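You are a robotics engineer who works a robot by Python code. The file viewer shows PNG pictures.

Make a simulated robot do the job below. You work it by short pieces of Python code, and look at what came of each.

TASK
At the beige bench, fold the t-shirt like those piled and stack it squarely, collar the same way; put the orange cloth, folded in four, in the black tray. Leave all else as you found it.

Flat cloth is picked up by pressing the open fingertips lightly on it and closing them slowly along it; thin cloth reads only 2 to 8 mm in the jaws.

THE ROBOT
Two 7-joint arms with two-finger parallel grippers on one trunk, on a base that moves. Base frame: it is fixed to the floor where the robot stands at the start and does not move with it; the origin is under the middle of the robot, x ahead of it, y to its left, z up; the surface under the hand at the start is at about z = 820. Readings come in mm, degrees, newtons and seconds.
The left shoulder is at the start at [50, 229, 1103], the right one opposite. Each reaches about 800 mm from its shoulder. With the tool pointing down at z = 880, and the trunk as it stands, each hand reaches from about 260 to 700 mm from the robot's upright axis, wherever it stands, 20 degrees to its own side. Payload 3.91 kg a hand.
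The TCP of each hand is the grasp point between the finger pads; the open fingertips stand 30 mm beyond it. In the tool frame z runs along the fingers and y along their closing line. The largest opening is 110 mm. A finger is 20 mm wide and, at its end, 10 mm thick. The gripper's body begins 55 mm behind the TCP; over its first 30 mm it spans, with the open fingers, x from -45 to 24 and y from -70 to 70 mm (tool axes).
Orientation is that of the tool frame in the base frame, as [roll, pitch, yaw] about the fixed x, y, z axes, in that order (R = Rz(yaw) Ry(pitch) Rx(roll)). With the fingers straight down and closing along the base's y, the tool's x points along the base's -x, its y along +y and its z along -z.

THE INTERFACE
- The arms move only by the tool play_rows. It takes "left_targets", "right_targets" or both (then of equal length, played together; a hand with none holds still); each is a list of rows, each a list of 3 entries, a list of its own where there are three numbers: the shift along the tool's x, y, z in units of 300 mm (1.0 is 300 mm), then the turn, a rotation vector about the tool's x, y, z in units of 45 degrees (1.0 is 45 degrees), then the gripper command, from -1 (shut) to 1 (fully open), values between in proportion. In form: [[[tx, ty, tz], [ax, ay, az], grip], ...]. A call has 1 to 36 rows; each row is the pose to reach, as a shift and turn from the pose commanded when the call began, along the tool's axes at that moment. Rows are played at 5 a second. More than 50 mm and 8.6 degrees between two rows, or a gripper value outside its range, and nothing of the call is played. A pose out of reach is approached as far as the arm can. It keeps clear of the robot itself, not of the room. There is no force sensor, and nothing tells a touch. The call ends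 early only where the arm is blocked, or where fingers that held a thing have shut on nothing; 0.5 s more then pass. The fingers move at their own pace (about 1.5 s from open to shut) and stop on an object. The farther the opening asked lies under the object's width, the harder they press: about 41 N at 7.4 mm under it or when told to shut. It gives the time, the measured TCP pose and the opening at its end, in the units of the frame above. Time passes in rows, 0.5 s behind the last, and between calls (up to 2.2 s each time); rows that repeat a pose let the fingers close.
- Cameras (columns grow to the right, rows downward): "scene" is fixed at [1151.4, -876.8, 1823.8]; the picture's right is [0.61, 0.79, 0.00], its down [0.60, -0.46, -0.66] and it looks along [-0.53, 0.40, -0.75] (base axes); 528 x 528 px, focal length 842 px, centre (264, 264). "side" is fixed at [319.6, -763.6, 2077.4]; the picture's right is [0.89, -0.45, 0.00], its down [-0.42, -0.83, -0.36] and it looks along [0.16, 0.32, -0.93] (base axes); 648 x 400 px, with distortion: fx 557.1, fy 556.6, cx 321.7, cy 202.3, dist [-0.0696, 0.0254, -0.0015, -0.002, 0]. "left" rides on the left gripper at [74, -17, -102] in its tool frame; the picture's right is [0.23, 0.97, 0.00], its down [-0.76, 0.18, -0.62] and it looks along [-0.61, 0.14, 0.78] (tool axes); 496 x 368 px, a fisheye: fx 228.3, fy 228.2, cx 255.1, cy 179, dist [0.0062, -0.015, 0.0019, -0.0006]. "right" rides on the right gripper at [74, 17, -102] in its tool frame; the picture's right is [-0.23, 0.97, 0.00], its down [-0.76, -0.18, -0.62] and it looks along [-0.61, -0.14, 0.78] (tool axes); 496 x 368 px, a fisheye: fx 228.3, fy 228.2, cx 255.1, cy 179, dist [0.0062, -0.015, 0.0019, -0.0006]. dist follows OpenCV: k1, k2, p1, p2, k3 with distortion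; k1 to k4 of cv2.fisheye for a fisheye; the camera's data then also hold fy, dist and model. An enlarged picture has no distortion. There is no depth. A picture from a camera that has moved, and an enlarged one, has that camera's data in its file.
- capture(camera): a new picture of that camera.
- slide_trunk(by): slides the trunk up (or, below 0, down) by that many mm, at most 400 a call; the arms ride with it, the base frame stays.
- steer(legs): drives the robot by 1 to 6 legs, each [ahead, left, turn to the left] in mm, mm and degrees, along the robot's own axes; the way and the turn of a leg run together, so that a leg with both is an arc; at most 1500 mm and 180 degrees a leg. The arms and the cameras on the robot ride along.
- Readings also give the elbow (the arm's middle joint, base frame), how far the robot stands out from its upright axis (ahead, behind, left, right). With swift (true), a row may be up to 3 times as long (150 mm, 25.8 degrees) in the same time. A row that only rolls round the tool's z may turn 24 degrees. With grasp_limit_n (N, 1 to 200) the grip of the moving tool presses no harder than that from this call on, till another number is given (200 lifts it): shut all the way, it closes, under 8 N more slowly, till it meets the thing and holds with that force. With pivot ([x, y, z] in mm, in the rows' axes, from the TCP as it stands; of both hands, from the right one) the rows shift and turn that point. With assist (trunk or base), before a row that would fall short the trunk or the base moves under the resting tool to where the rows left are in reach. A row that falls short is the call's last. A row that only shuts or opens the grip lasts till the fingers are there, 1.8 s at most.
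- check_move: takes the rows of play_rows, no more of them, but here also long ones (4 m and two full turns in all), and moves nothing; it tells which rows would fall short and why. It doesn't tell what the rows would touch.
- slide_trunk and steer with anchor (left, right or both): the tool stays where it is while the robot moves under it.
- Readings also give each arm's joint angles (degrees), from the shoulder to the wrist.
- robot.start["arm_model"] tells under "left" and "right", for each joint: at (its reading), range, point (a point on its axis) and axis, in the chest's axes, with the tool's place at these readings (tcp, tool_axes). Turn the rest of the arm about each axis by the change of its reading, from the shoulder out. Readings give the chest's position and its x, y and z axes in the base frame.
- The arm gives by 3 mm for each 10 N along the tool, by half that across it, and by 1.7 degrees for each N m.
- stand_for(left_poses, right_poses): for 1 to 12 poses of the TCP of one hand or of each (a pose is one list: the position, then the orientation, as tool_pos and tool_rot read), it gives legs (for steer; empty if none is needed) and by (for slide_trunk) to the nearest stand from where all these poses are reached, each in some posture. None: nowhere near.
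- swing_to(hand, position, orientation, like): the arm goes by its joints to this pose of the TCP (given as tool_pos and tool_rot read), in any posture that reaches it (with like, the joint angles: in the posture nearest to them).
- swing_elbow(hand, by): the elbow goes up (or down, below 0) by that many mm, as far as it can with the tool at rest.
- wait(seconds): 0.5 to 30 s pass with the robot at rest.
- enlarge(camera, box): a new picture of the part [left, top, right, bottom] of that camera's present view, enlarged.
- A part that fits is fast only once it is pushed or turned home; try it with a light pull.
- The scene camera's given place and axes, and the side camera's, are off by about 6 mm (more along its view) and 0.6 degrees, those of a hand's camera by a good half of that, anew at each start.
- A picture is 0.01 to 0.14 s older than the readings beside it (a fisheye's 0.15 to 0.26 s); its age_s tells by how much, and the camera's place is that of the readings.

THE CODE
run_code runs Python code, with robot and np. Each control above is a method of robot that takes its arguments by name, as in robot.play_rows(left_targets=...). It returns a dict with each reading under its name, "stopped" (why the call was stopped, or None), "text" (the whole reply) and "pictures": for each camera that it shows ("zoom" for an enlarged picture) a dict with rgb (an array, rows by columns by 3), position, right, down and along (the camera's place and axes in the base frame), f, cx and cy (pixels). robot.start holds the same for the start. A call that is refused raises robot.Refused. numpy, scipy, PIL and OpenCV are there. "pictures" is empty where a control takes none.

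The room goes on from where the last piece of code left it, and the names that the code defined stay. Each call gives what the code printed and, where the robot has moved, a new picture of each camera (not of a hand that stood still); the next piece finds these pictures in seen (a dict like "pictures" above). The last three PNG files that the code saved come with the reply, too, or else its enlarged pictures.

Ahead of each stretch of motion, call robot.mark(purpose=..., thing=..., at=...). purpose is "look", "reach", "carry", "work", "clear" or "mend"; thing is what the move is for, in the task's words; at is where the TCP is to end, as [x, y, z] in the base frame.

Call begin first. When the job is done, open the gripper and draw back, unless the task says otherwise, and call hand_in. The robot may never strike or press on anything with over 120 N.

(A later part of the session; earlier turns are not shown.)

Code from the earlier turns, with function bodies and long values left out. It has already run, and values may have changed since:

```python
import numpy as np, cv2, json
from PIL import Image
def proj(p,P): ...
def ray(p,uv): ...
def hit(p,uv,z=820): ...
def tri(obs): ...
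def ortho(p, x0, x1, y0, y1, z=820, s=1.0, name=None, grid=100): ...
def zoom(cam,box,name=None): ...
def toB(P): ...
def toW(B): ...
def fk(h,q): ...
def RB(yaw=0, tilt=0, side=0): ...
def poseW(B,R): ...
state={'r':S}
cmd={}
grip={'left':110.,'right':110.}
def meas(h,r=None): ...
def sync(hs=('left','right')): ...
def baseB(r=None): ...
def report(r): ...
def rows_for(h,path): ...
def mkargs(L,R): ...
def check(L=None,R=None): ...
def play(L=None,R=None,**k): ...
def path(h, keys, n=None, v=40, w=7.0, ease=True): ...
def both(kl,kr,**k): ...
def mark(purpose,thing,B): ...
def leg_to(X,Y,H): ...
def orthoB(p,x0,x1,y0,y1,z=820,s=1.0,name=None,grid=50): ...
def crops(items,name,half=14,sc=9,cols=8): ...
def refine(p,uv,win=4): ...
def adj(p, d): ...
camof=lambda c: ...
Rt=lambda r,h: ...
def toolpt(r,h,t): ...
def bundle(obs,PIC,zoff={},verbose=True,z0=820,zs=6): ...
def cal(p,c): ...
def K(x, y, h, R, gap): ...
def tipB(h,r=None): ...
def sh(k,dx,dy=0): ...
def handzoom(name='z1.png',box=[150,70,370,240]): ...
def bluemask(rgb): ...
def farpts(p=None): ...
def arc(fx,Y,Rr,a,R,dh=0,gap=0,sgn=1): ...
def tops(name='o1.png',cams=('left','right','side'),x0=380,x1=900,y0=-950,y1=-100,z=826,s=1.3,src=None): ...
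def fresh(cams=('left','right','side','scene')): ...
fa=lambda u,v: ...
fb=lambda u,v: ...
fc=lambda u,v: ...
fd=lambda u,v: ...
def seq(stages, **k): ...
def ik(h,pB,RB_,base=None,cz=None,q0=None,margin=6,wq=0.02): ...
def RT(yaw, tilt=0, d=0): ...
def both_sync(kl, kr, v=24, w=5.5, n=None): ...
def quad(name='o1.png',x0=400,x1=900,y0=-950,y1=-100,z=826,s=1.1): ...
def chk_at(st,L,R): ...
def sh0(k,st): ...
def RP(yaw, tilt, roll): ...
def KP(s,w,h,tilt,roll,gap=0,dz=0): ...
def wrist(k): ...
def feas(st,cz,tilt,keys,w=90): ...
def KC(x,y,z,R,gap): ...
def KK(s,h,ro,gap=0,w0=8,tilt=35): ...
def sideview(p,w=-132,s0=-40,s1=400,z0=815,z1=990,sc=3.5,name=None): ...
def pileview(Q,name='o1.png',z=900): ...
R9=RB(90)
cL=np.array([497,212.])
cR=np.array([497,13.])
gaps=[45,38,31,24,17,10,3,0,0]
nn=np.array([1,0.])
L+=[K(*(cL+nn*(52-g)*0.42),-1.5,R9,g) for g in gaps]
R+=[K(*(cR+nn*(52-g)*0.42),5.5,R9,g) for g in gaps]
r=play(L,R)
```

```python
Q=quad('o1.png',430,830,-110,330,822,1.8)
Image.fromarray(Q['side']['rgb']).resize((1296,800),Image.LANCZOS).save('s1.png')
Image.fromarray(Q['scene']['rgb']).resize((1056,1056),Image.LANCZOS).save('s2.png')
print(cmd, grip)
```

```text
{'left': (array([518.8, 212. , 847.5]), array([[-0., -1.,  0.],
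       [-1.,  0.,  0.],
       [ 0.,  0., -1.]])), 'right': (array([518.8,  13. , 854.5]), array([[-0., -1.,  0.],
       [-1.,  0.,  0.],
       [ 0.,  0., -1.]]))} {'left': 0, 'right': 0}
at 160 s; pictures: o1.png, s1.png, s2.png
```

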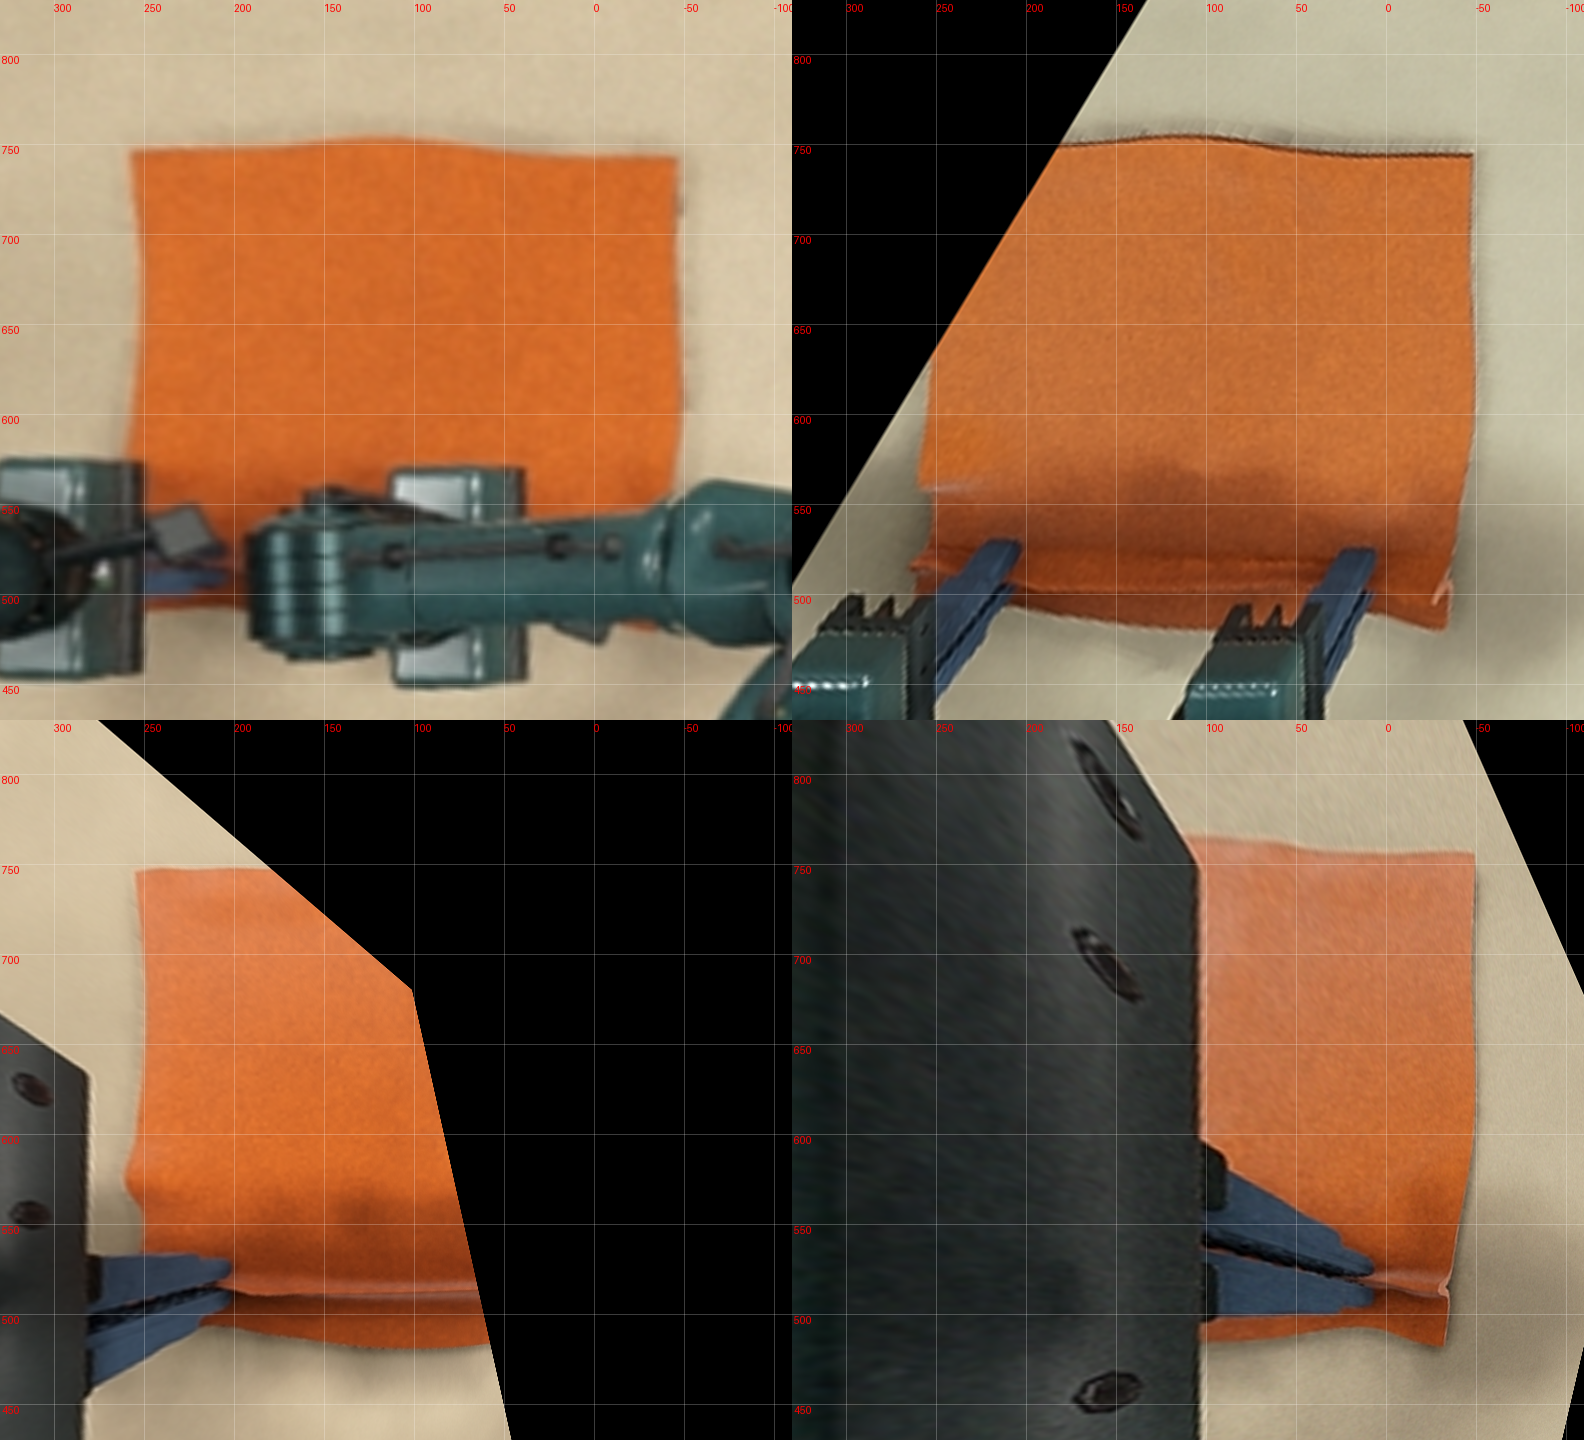

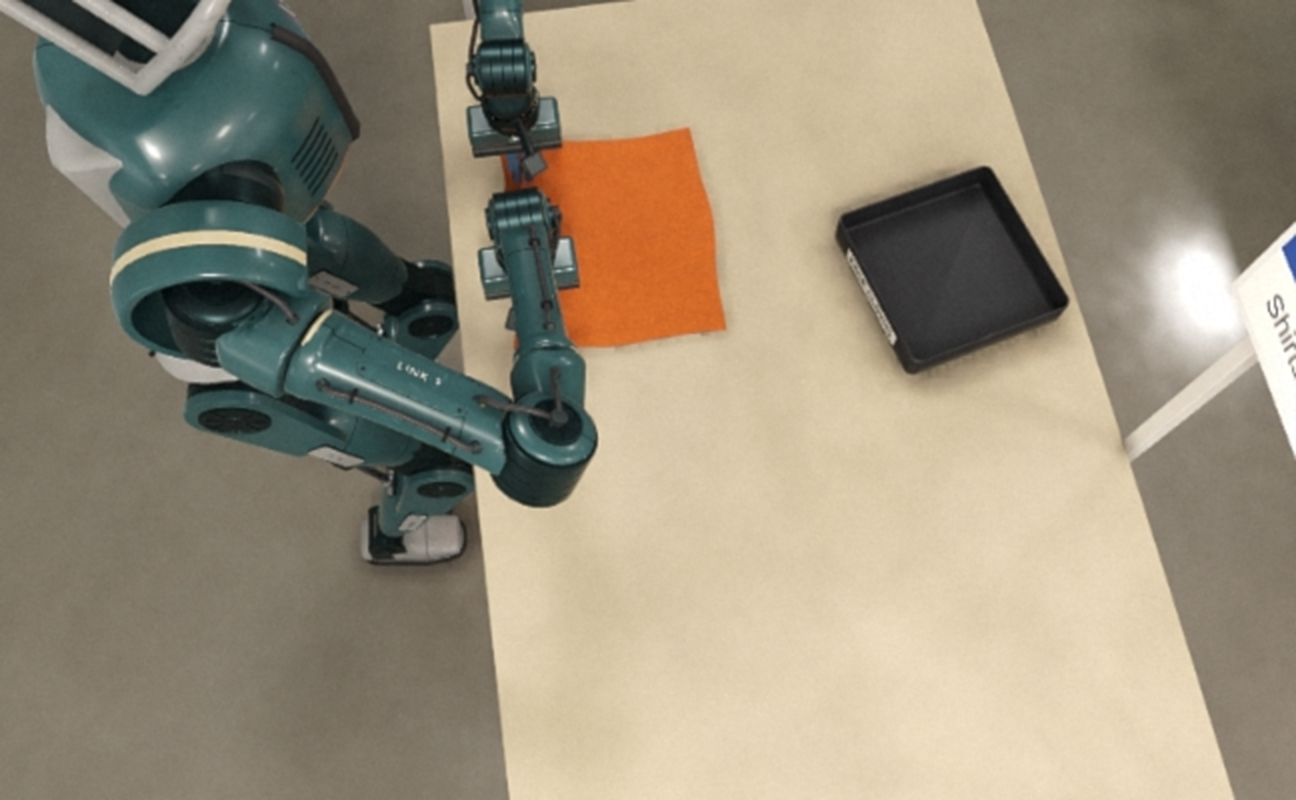

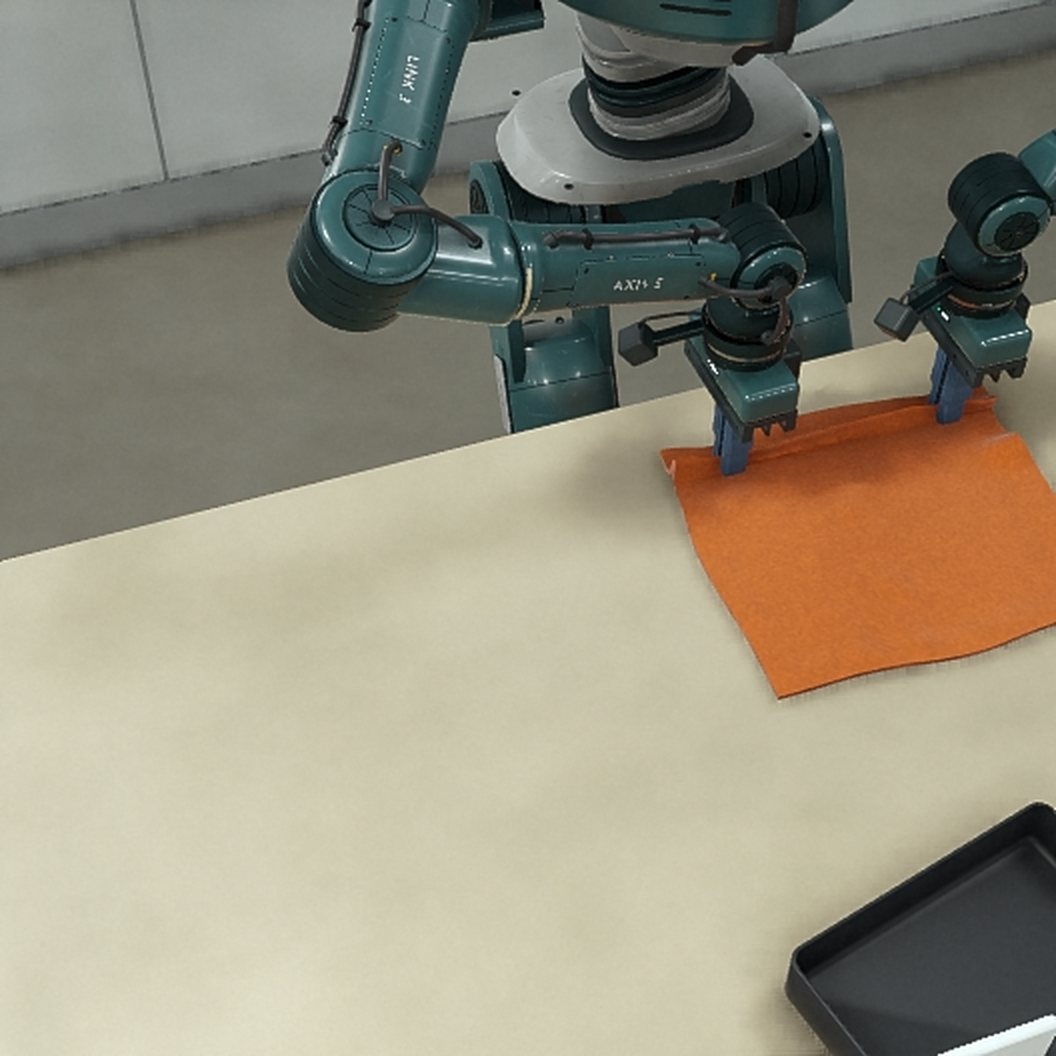

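```python
R9=RB(90)
def kk(y,dy,dh): return [K(524,y,24+dh,R9,0),K(552,y+0.2*dy,52+dh,R9,0),K(596,y+0.5*dy,64+dh,R9,0),K(640,y+0.8*dy,52+dh,R9,0),K(666,y+dy,30+dh,R9,0)]
L,R=both_sync(kk(212,-4,0),kk(13,-4,7),v=18)
print(len(L)); c=check(L,R)
if 'every row' in c['text']:
    mark('work','orange cloth',L[-1][0]); r=play(L,R)
    Q=quad('o1.png',480,830,-110,330,824,1.8)
    Image.fromarray(zoom('scene',[300,150,528,378])['rgb']).resize((1000,1000),Image.LANCZOS).save('s2.png')
    handzoom('z1.png',[100,40,420,300])
```

```text
14
every row is in reach
t 163.3 stopped None base [197.5 103.4   0.5] chest z 1199.5
  left [665.7 208.8 879.4] err [-0.3  0.8  0.4] [-0.1  0.3 -0.3] gap 4.0 q [  92.   25. -117.   91.  -88.   64.  -25.] elbow [ 537.  445. 1202.]
  right [665.6   9.7 885.9] err [-0.4  0.7 -0.1] [-0.   0.1  0.1] gap 3.8 q [ 80.  27. -98.  91.  80. -77. -24.] elbow [ 529. -249. 1145.]
at 163 s; pictures: scene, right, left, side, o1.png, s2.png, z1.png
```

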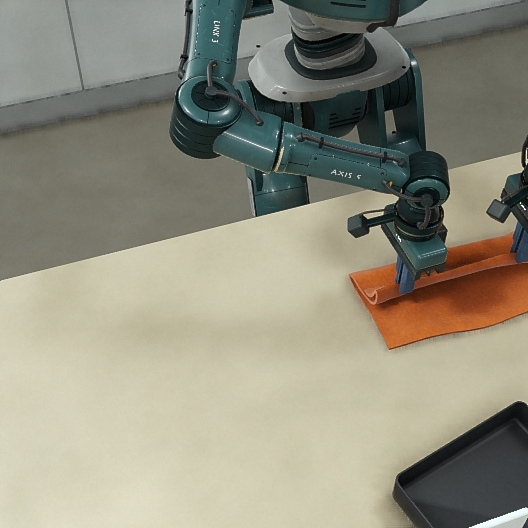

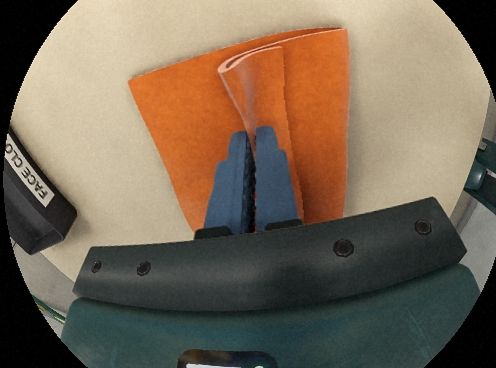

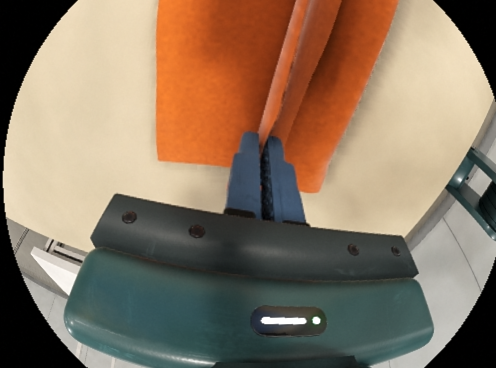

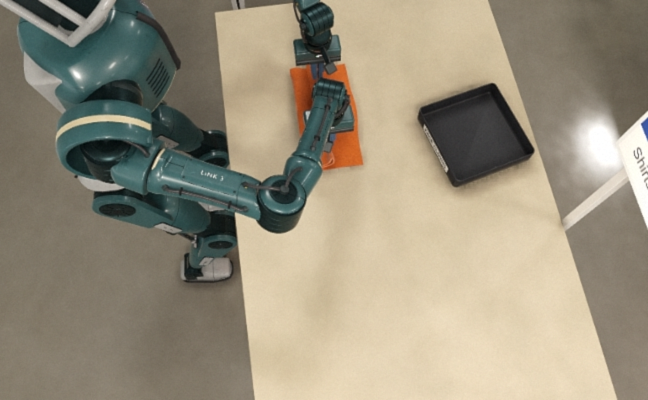

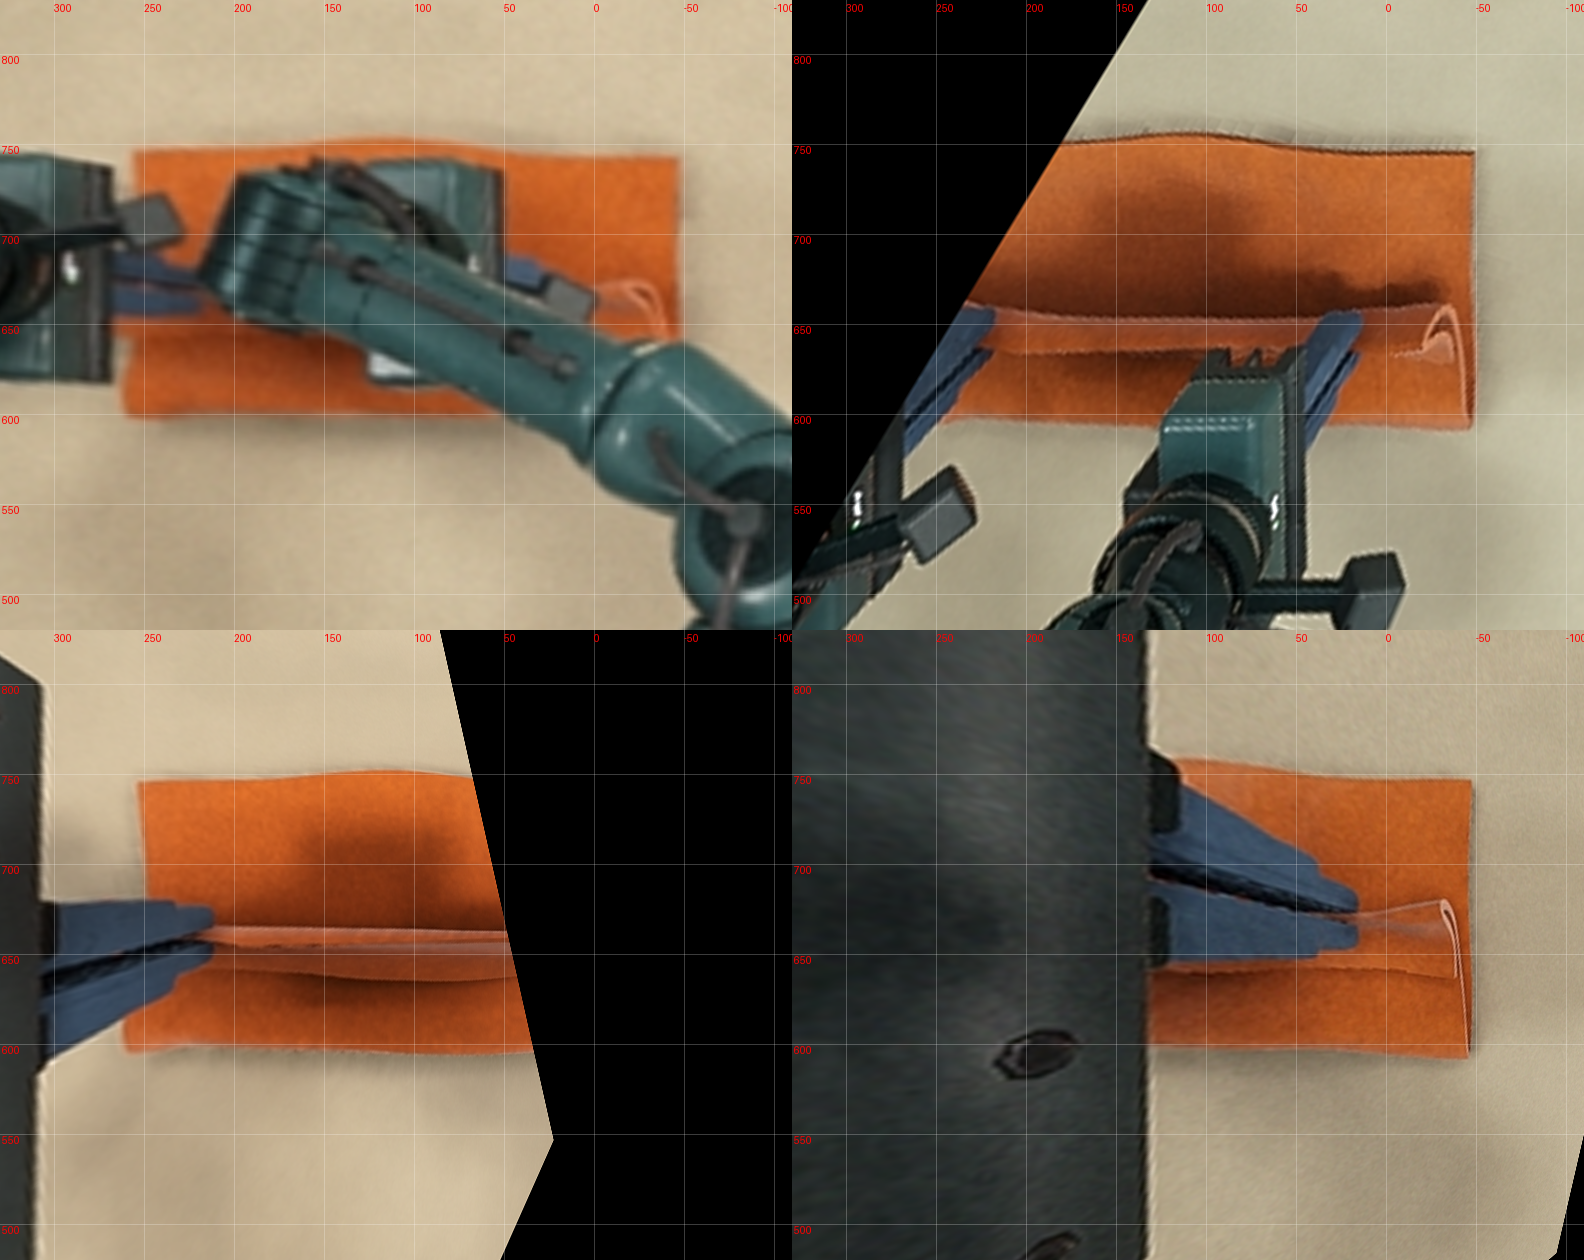

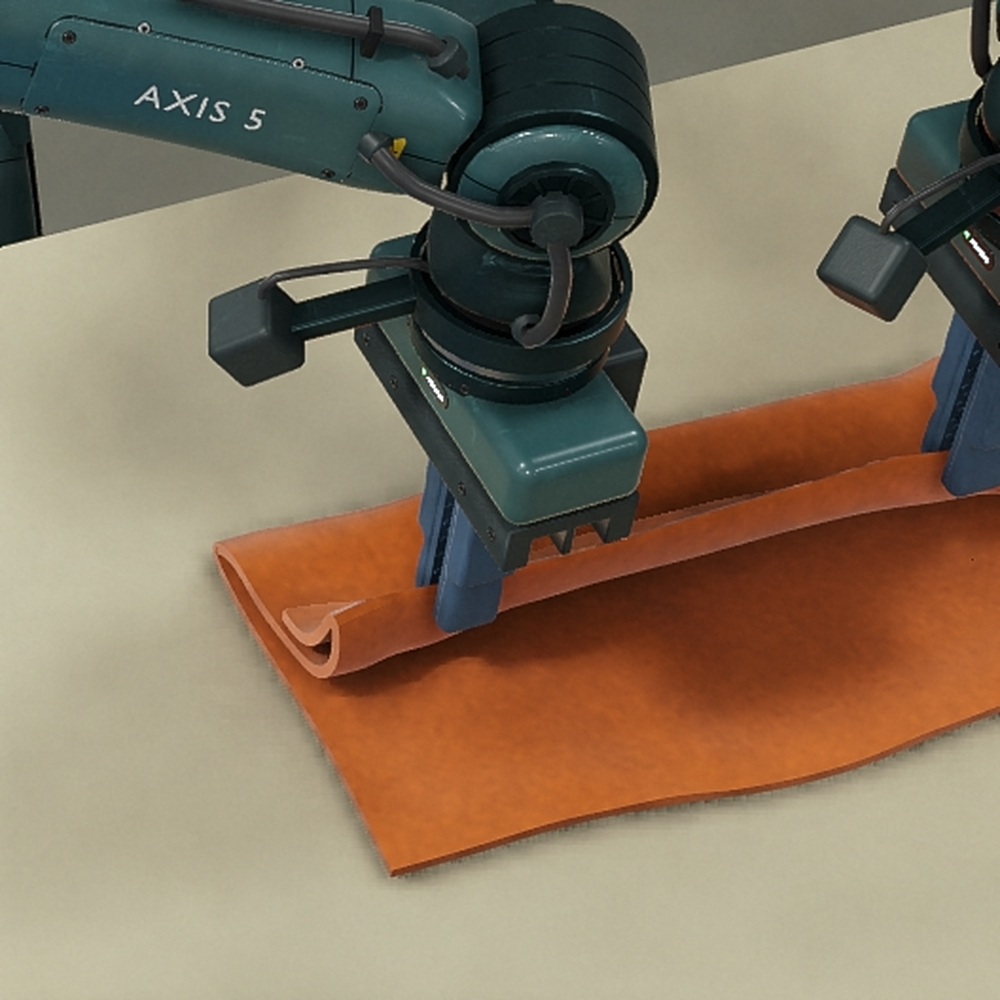

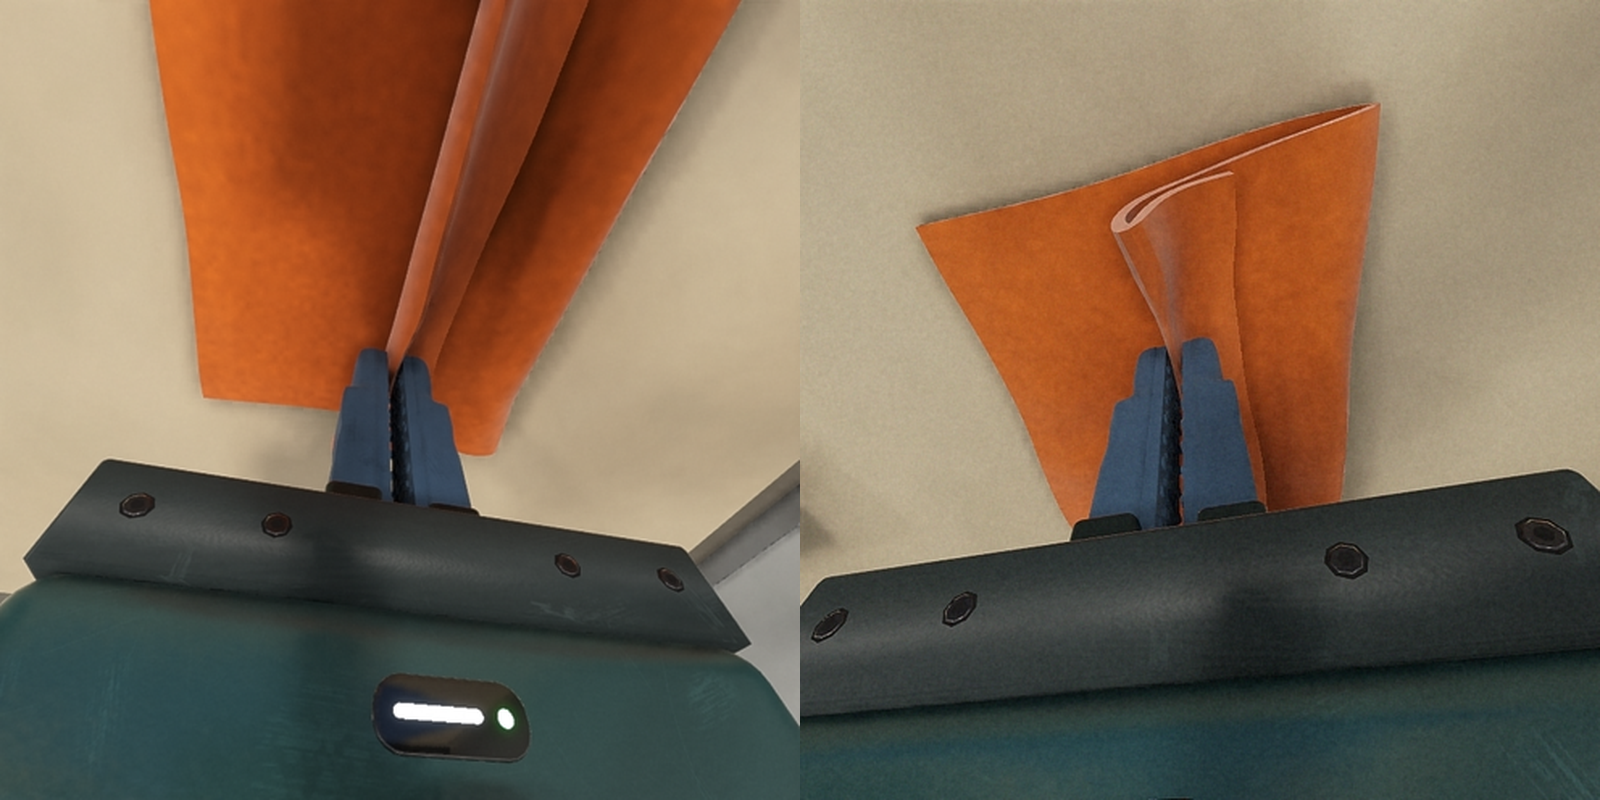

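```python
def kk(y,dh): return [K(667,y,26+dh,R9,20),K(667,y,25+dh,RT(90,2),60),K(666,y,22+dh,RT(90,5),84),K(666,y,14+dh,RT(90,8),84)]
def mk(h,y,dh):
    ks=kk(y,dh); return [ks[0],ks[0],ks[1],ks[1],ks[2],ks[2],ks[3]]
L,R=mk('left',208,0),mk('right',9,7)
c=check(L,R)
if 'every row' in c['text']:
    mark('work','orange cloth',L[-1][0]); r=play(L,R)
    Q=quad('o1.png',480,830,-110,330,826,1.8)
    Image.fromarray(zoom('scene',[330,200,500,370])['rgb']).resize((1000,1000),Image.LANCZOS).save('s2.png')
    handzoom('z1.png',[100,20,420,280])
```

```text
every row is in reach
t 165.1 stopped None base [197.5 103.4   0.5] chest z 1200.4
  left [661.9 208.6 869.7] err [ 0.1  0.6 -0.2] [-0.2  0.2 -0.1] gap 83.9 q [  94.   26. -122.   98. -100.   58.  -14.] elbow [ 536.  450. 1209.]
  right [662.1   9.5 877.1] err [0.3 0.5 0.2] [-0.   0.2  0. ] gap 83.9 q [  79.   29. -100.   97.   70.  -73.  -17.] elbow [ 525. -258. 1143.]
at 165 s; pictures: scene, right, left, side, o1.png, s2.png, z1.png
```

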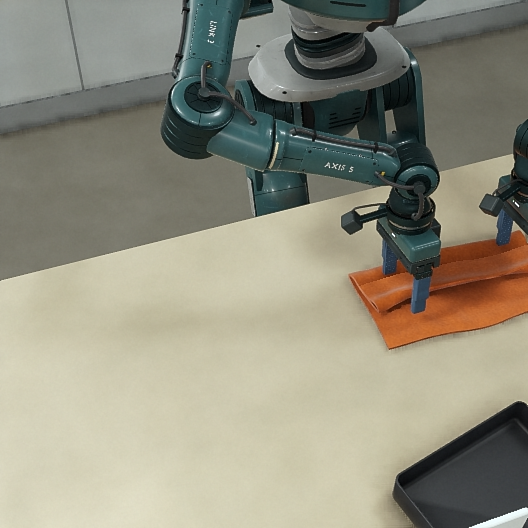

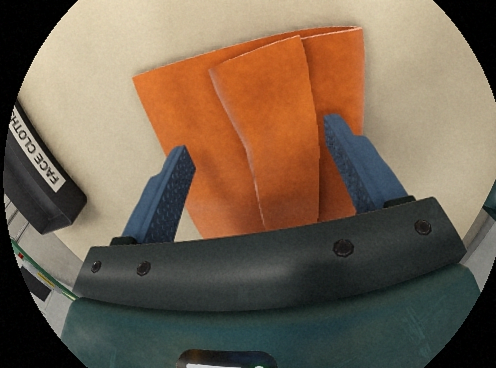

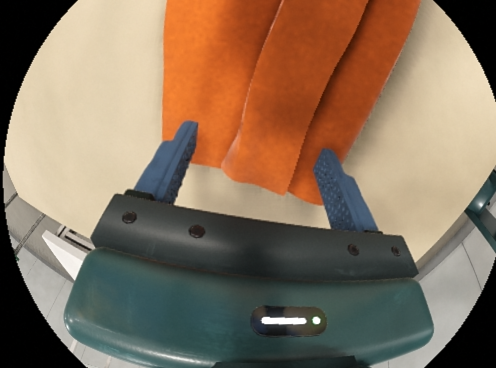

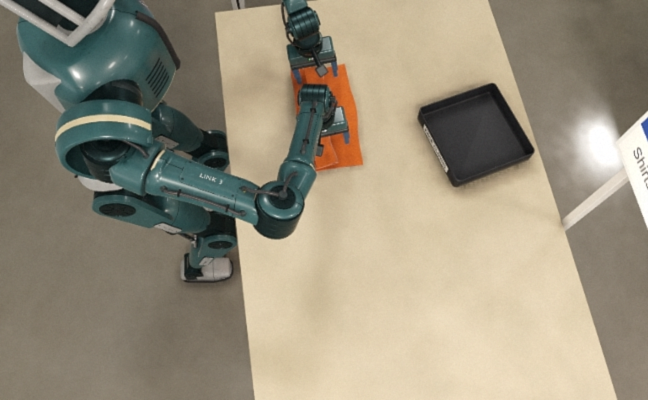

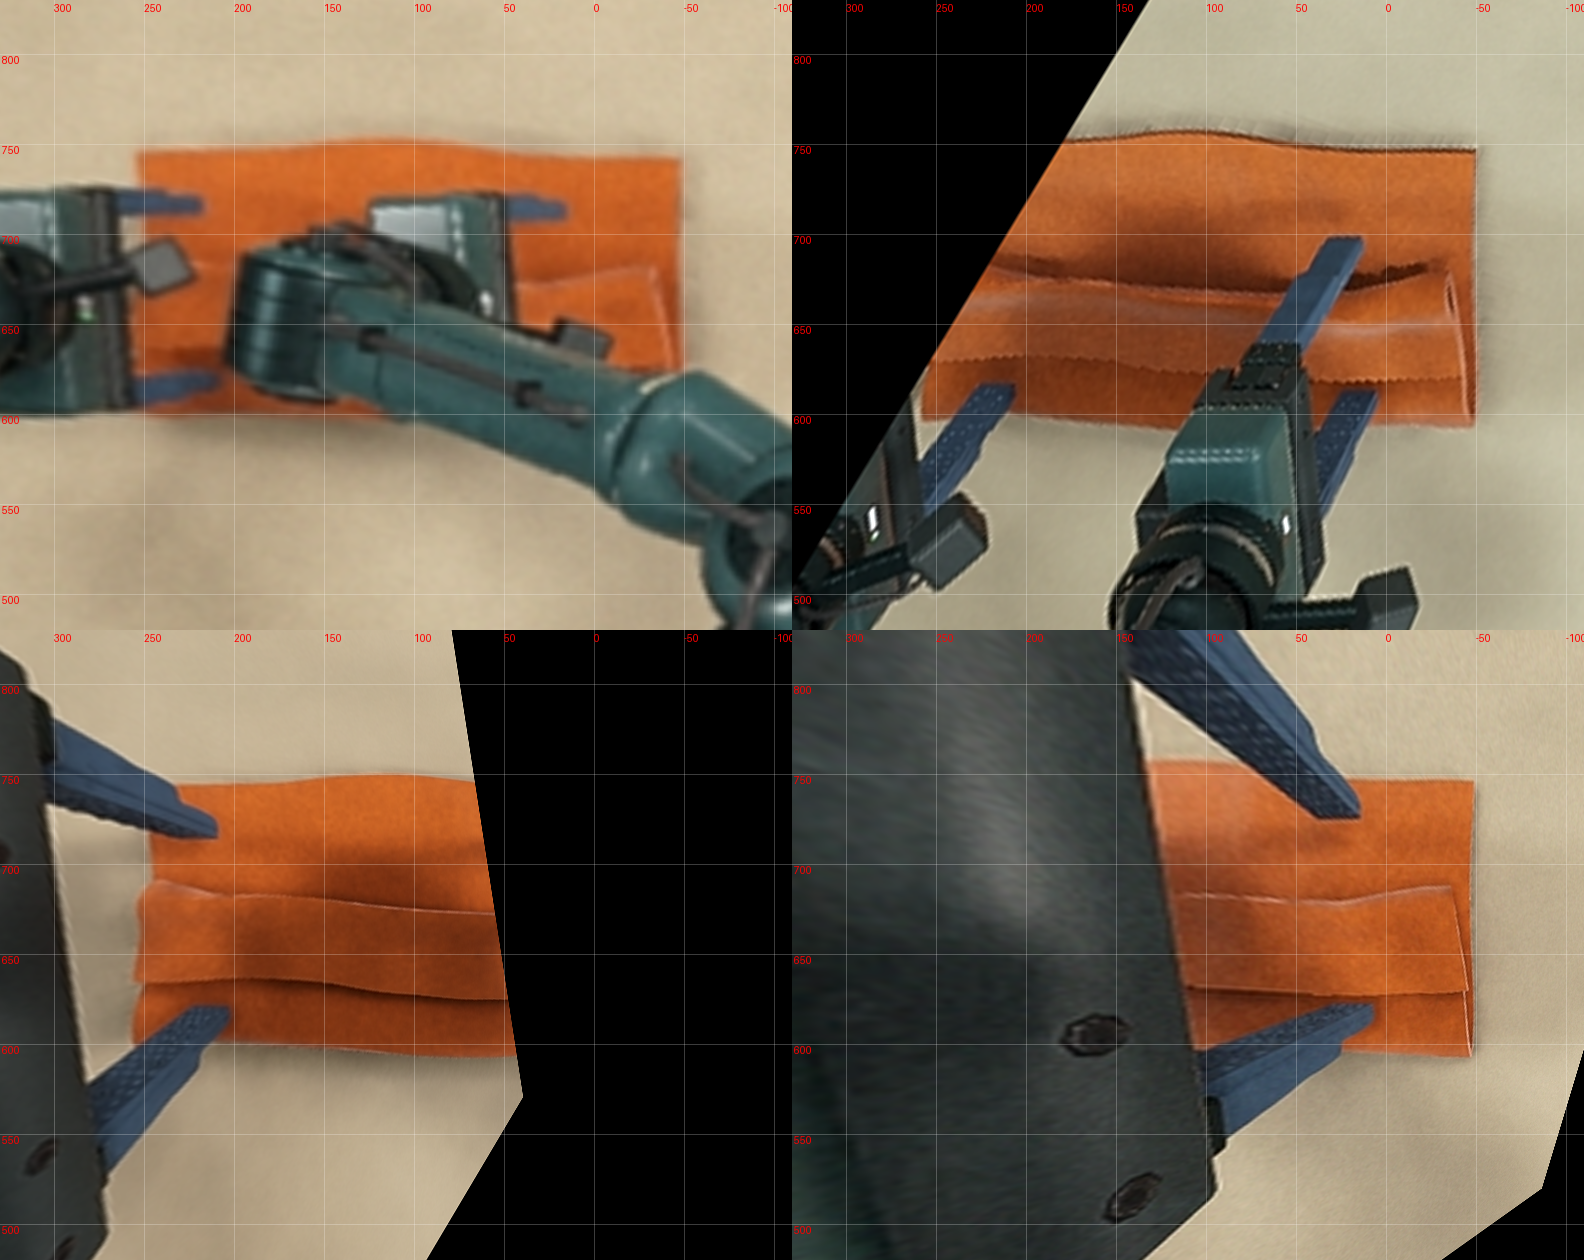

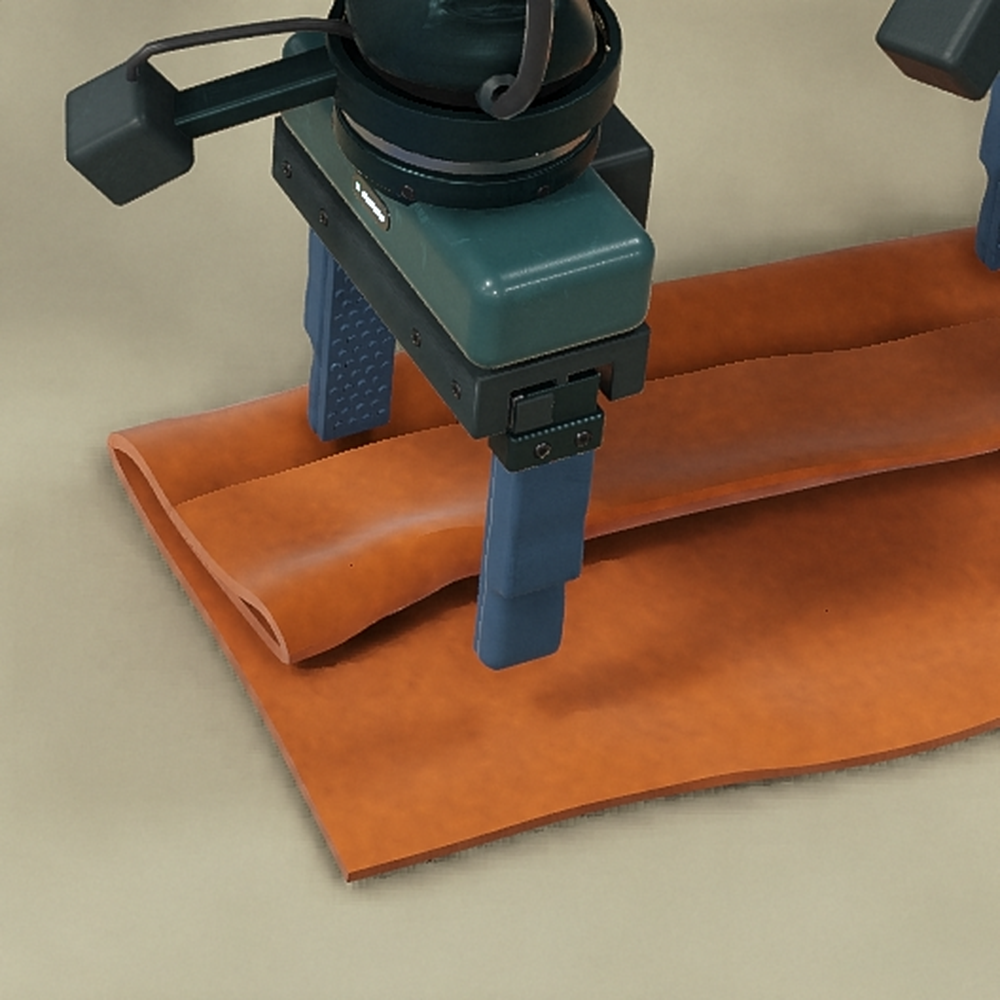

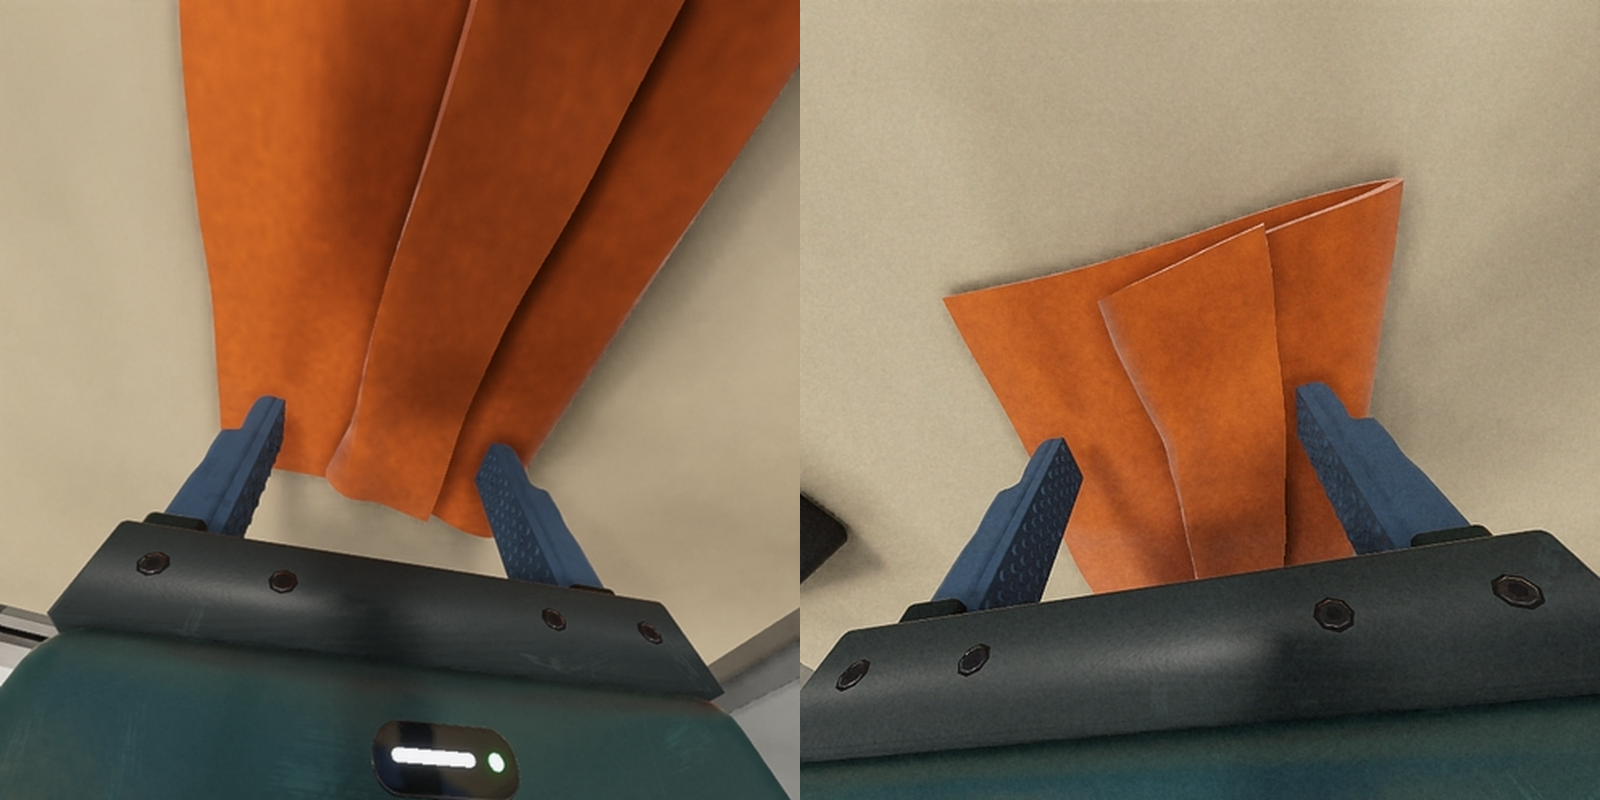

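```python
def kk(y,h): return [K(668,y,h+1.0,RT(90,7),84),K(682,y,h,RT(90,7),84),K(712,y-1,h,RT(90,7),84)]
L,R=both_sync(kk(208,9.0),kk(9,14.5),v=11)
print(len(L)); c=check(L,R)
if 'every row' in c['text']:
    mark('work','orange cloth',L[-1][0]); r=play(L,R)
    Q=quad('o1.png',480,830,-110,330,826,1.8)
    Image.fromarray(zoom('scene',[330,200,500,370])['rgb']).resize((1000,1000),Image.LANCZOS).save('s2.png')
    handzoom('z1.png',[100,20,420,280])
```

```text
6
every row is in reach
t 166.7 stopped None base [197.5 103.4   0.5] chest z 1199.3
  left [708.5 207.5 864.4] err [0.1 0.5 0.3] [ 0.1 -0.  -0.1] gap 83.9 q [  91.   22. -119.   85.  -93.   58.  -25.] elbow [ 543.  430. 1195.]
  right [707.9   8.6 870.5] err [-0.4  0.6  0.9] [0.2 0.1 0. ] gap 83.9 q [  79.   25. -100.   85.   75.  -71.  -26.] elbow [ 533. -239. 1142.]
at 167 s; pictures: scene, right, left, side, o1.png, s2.png, z1.png
```

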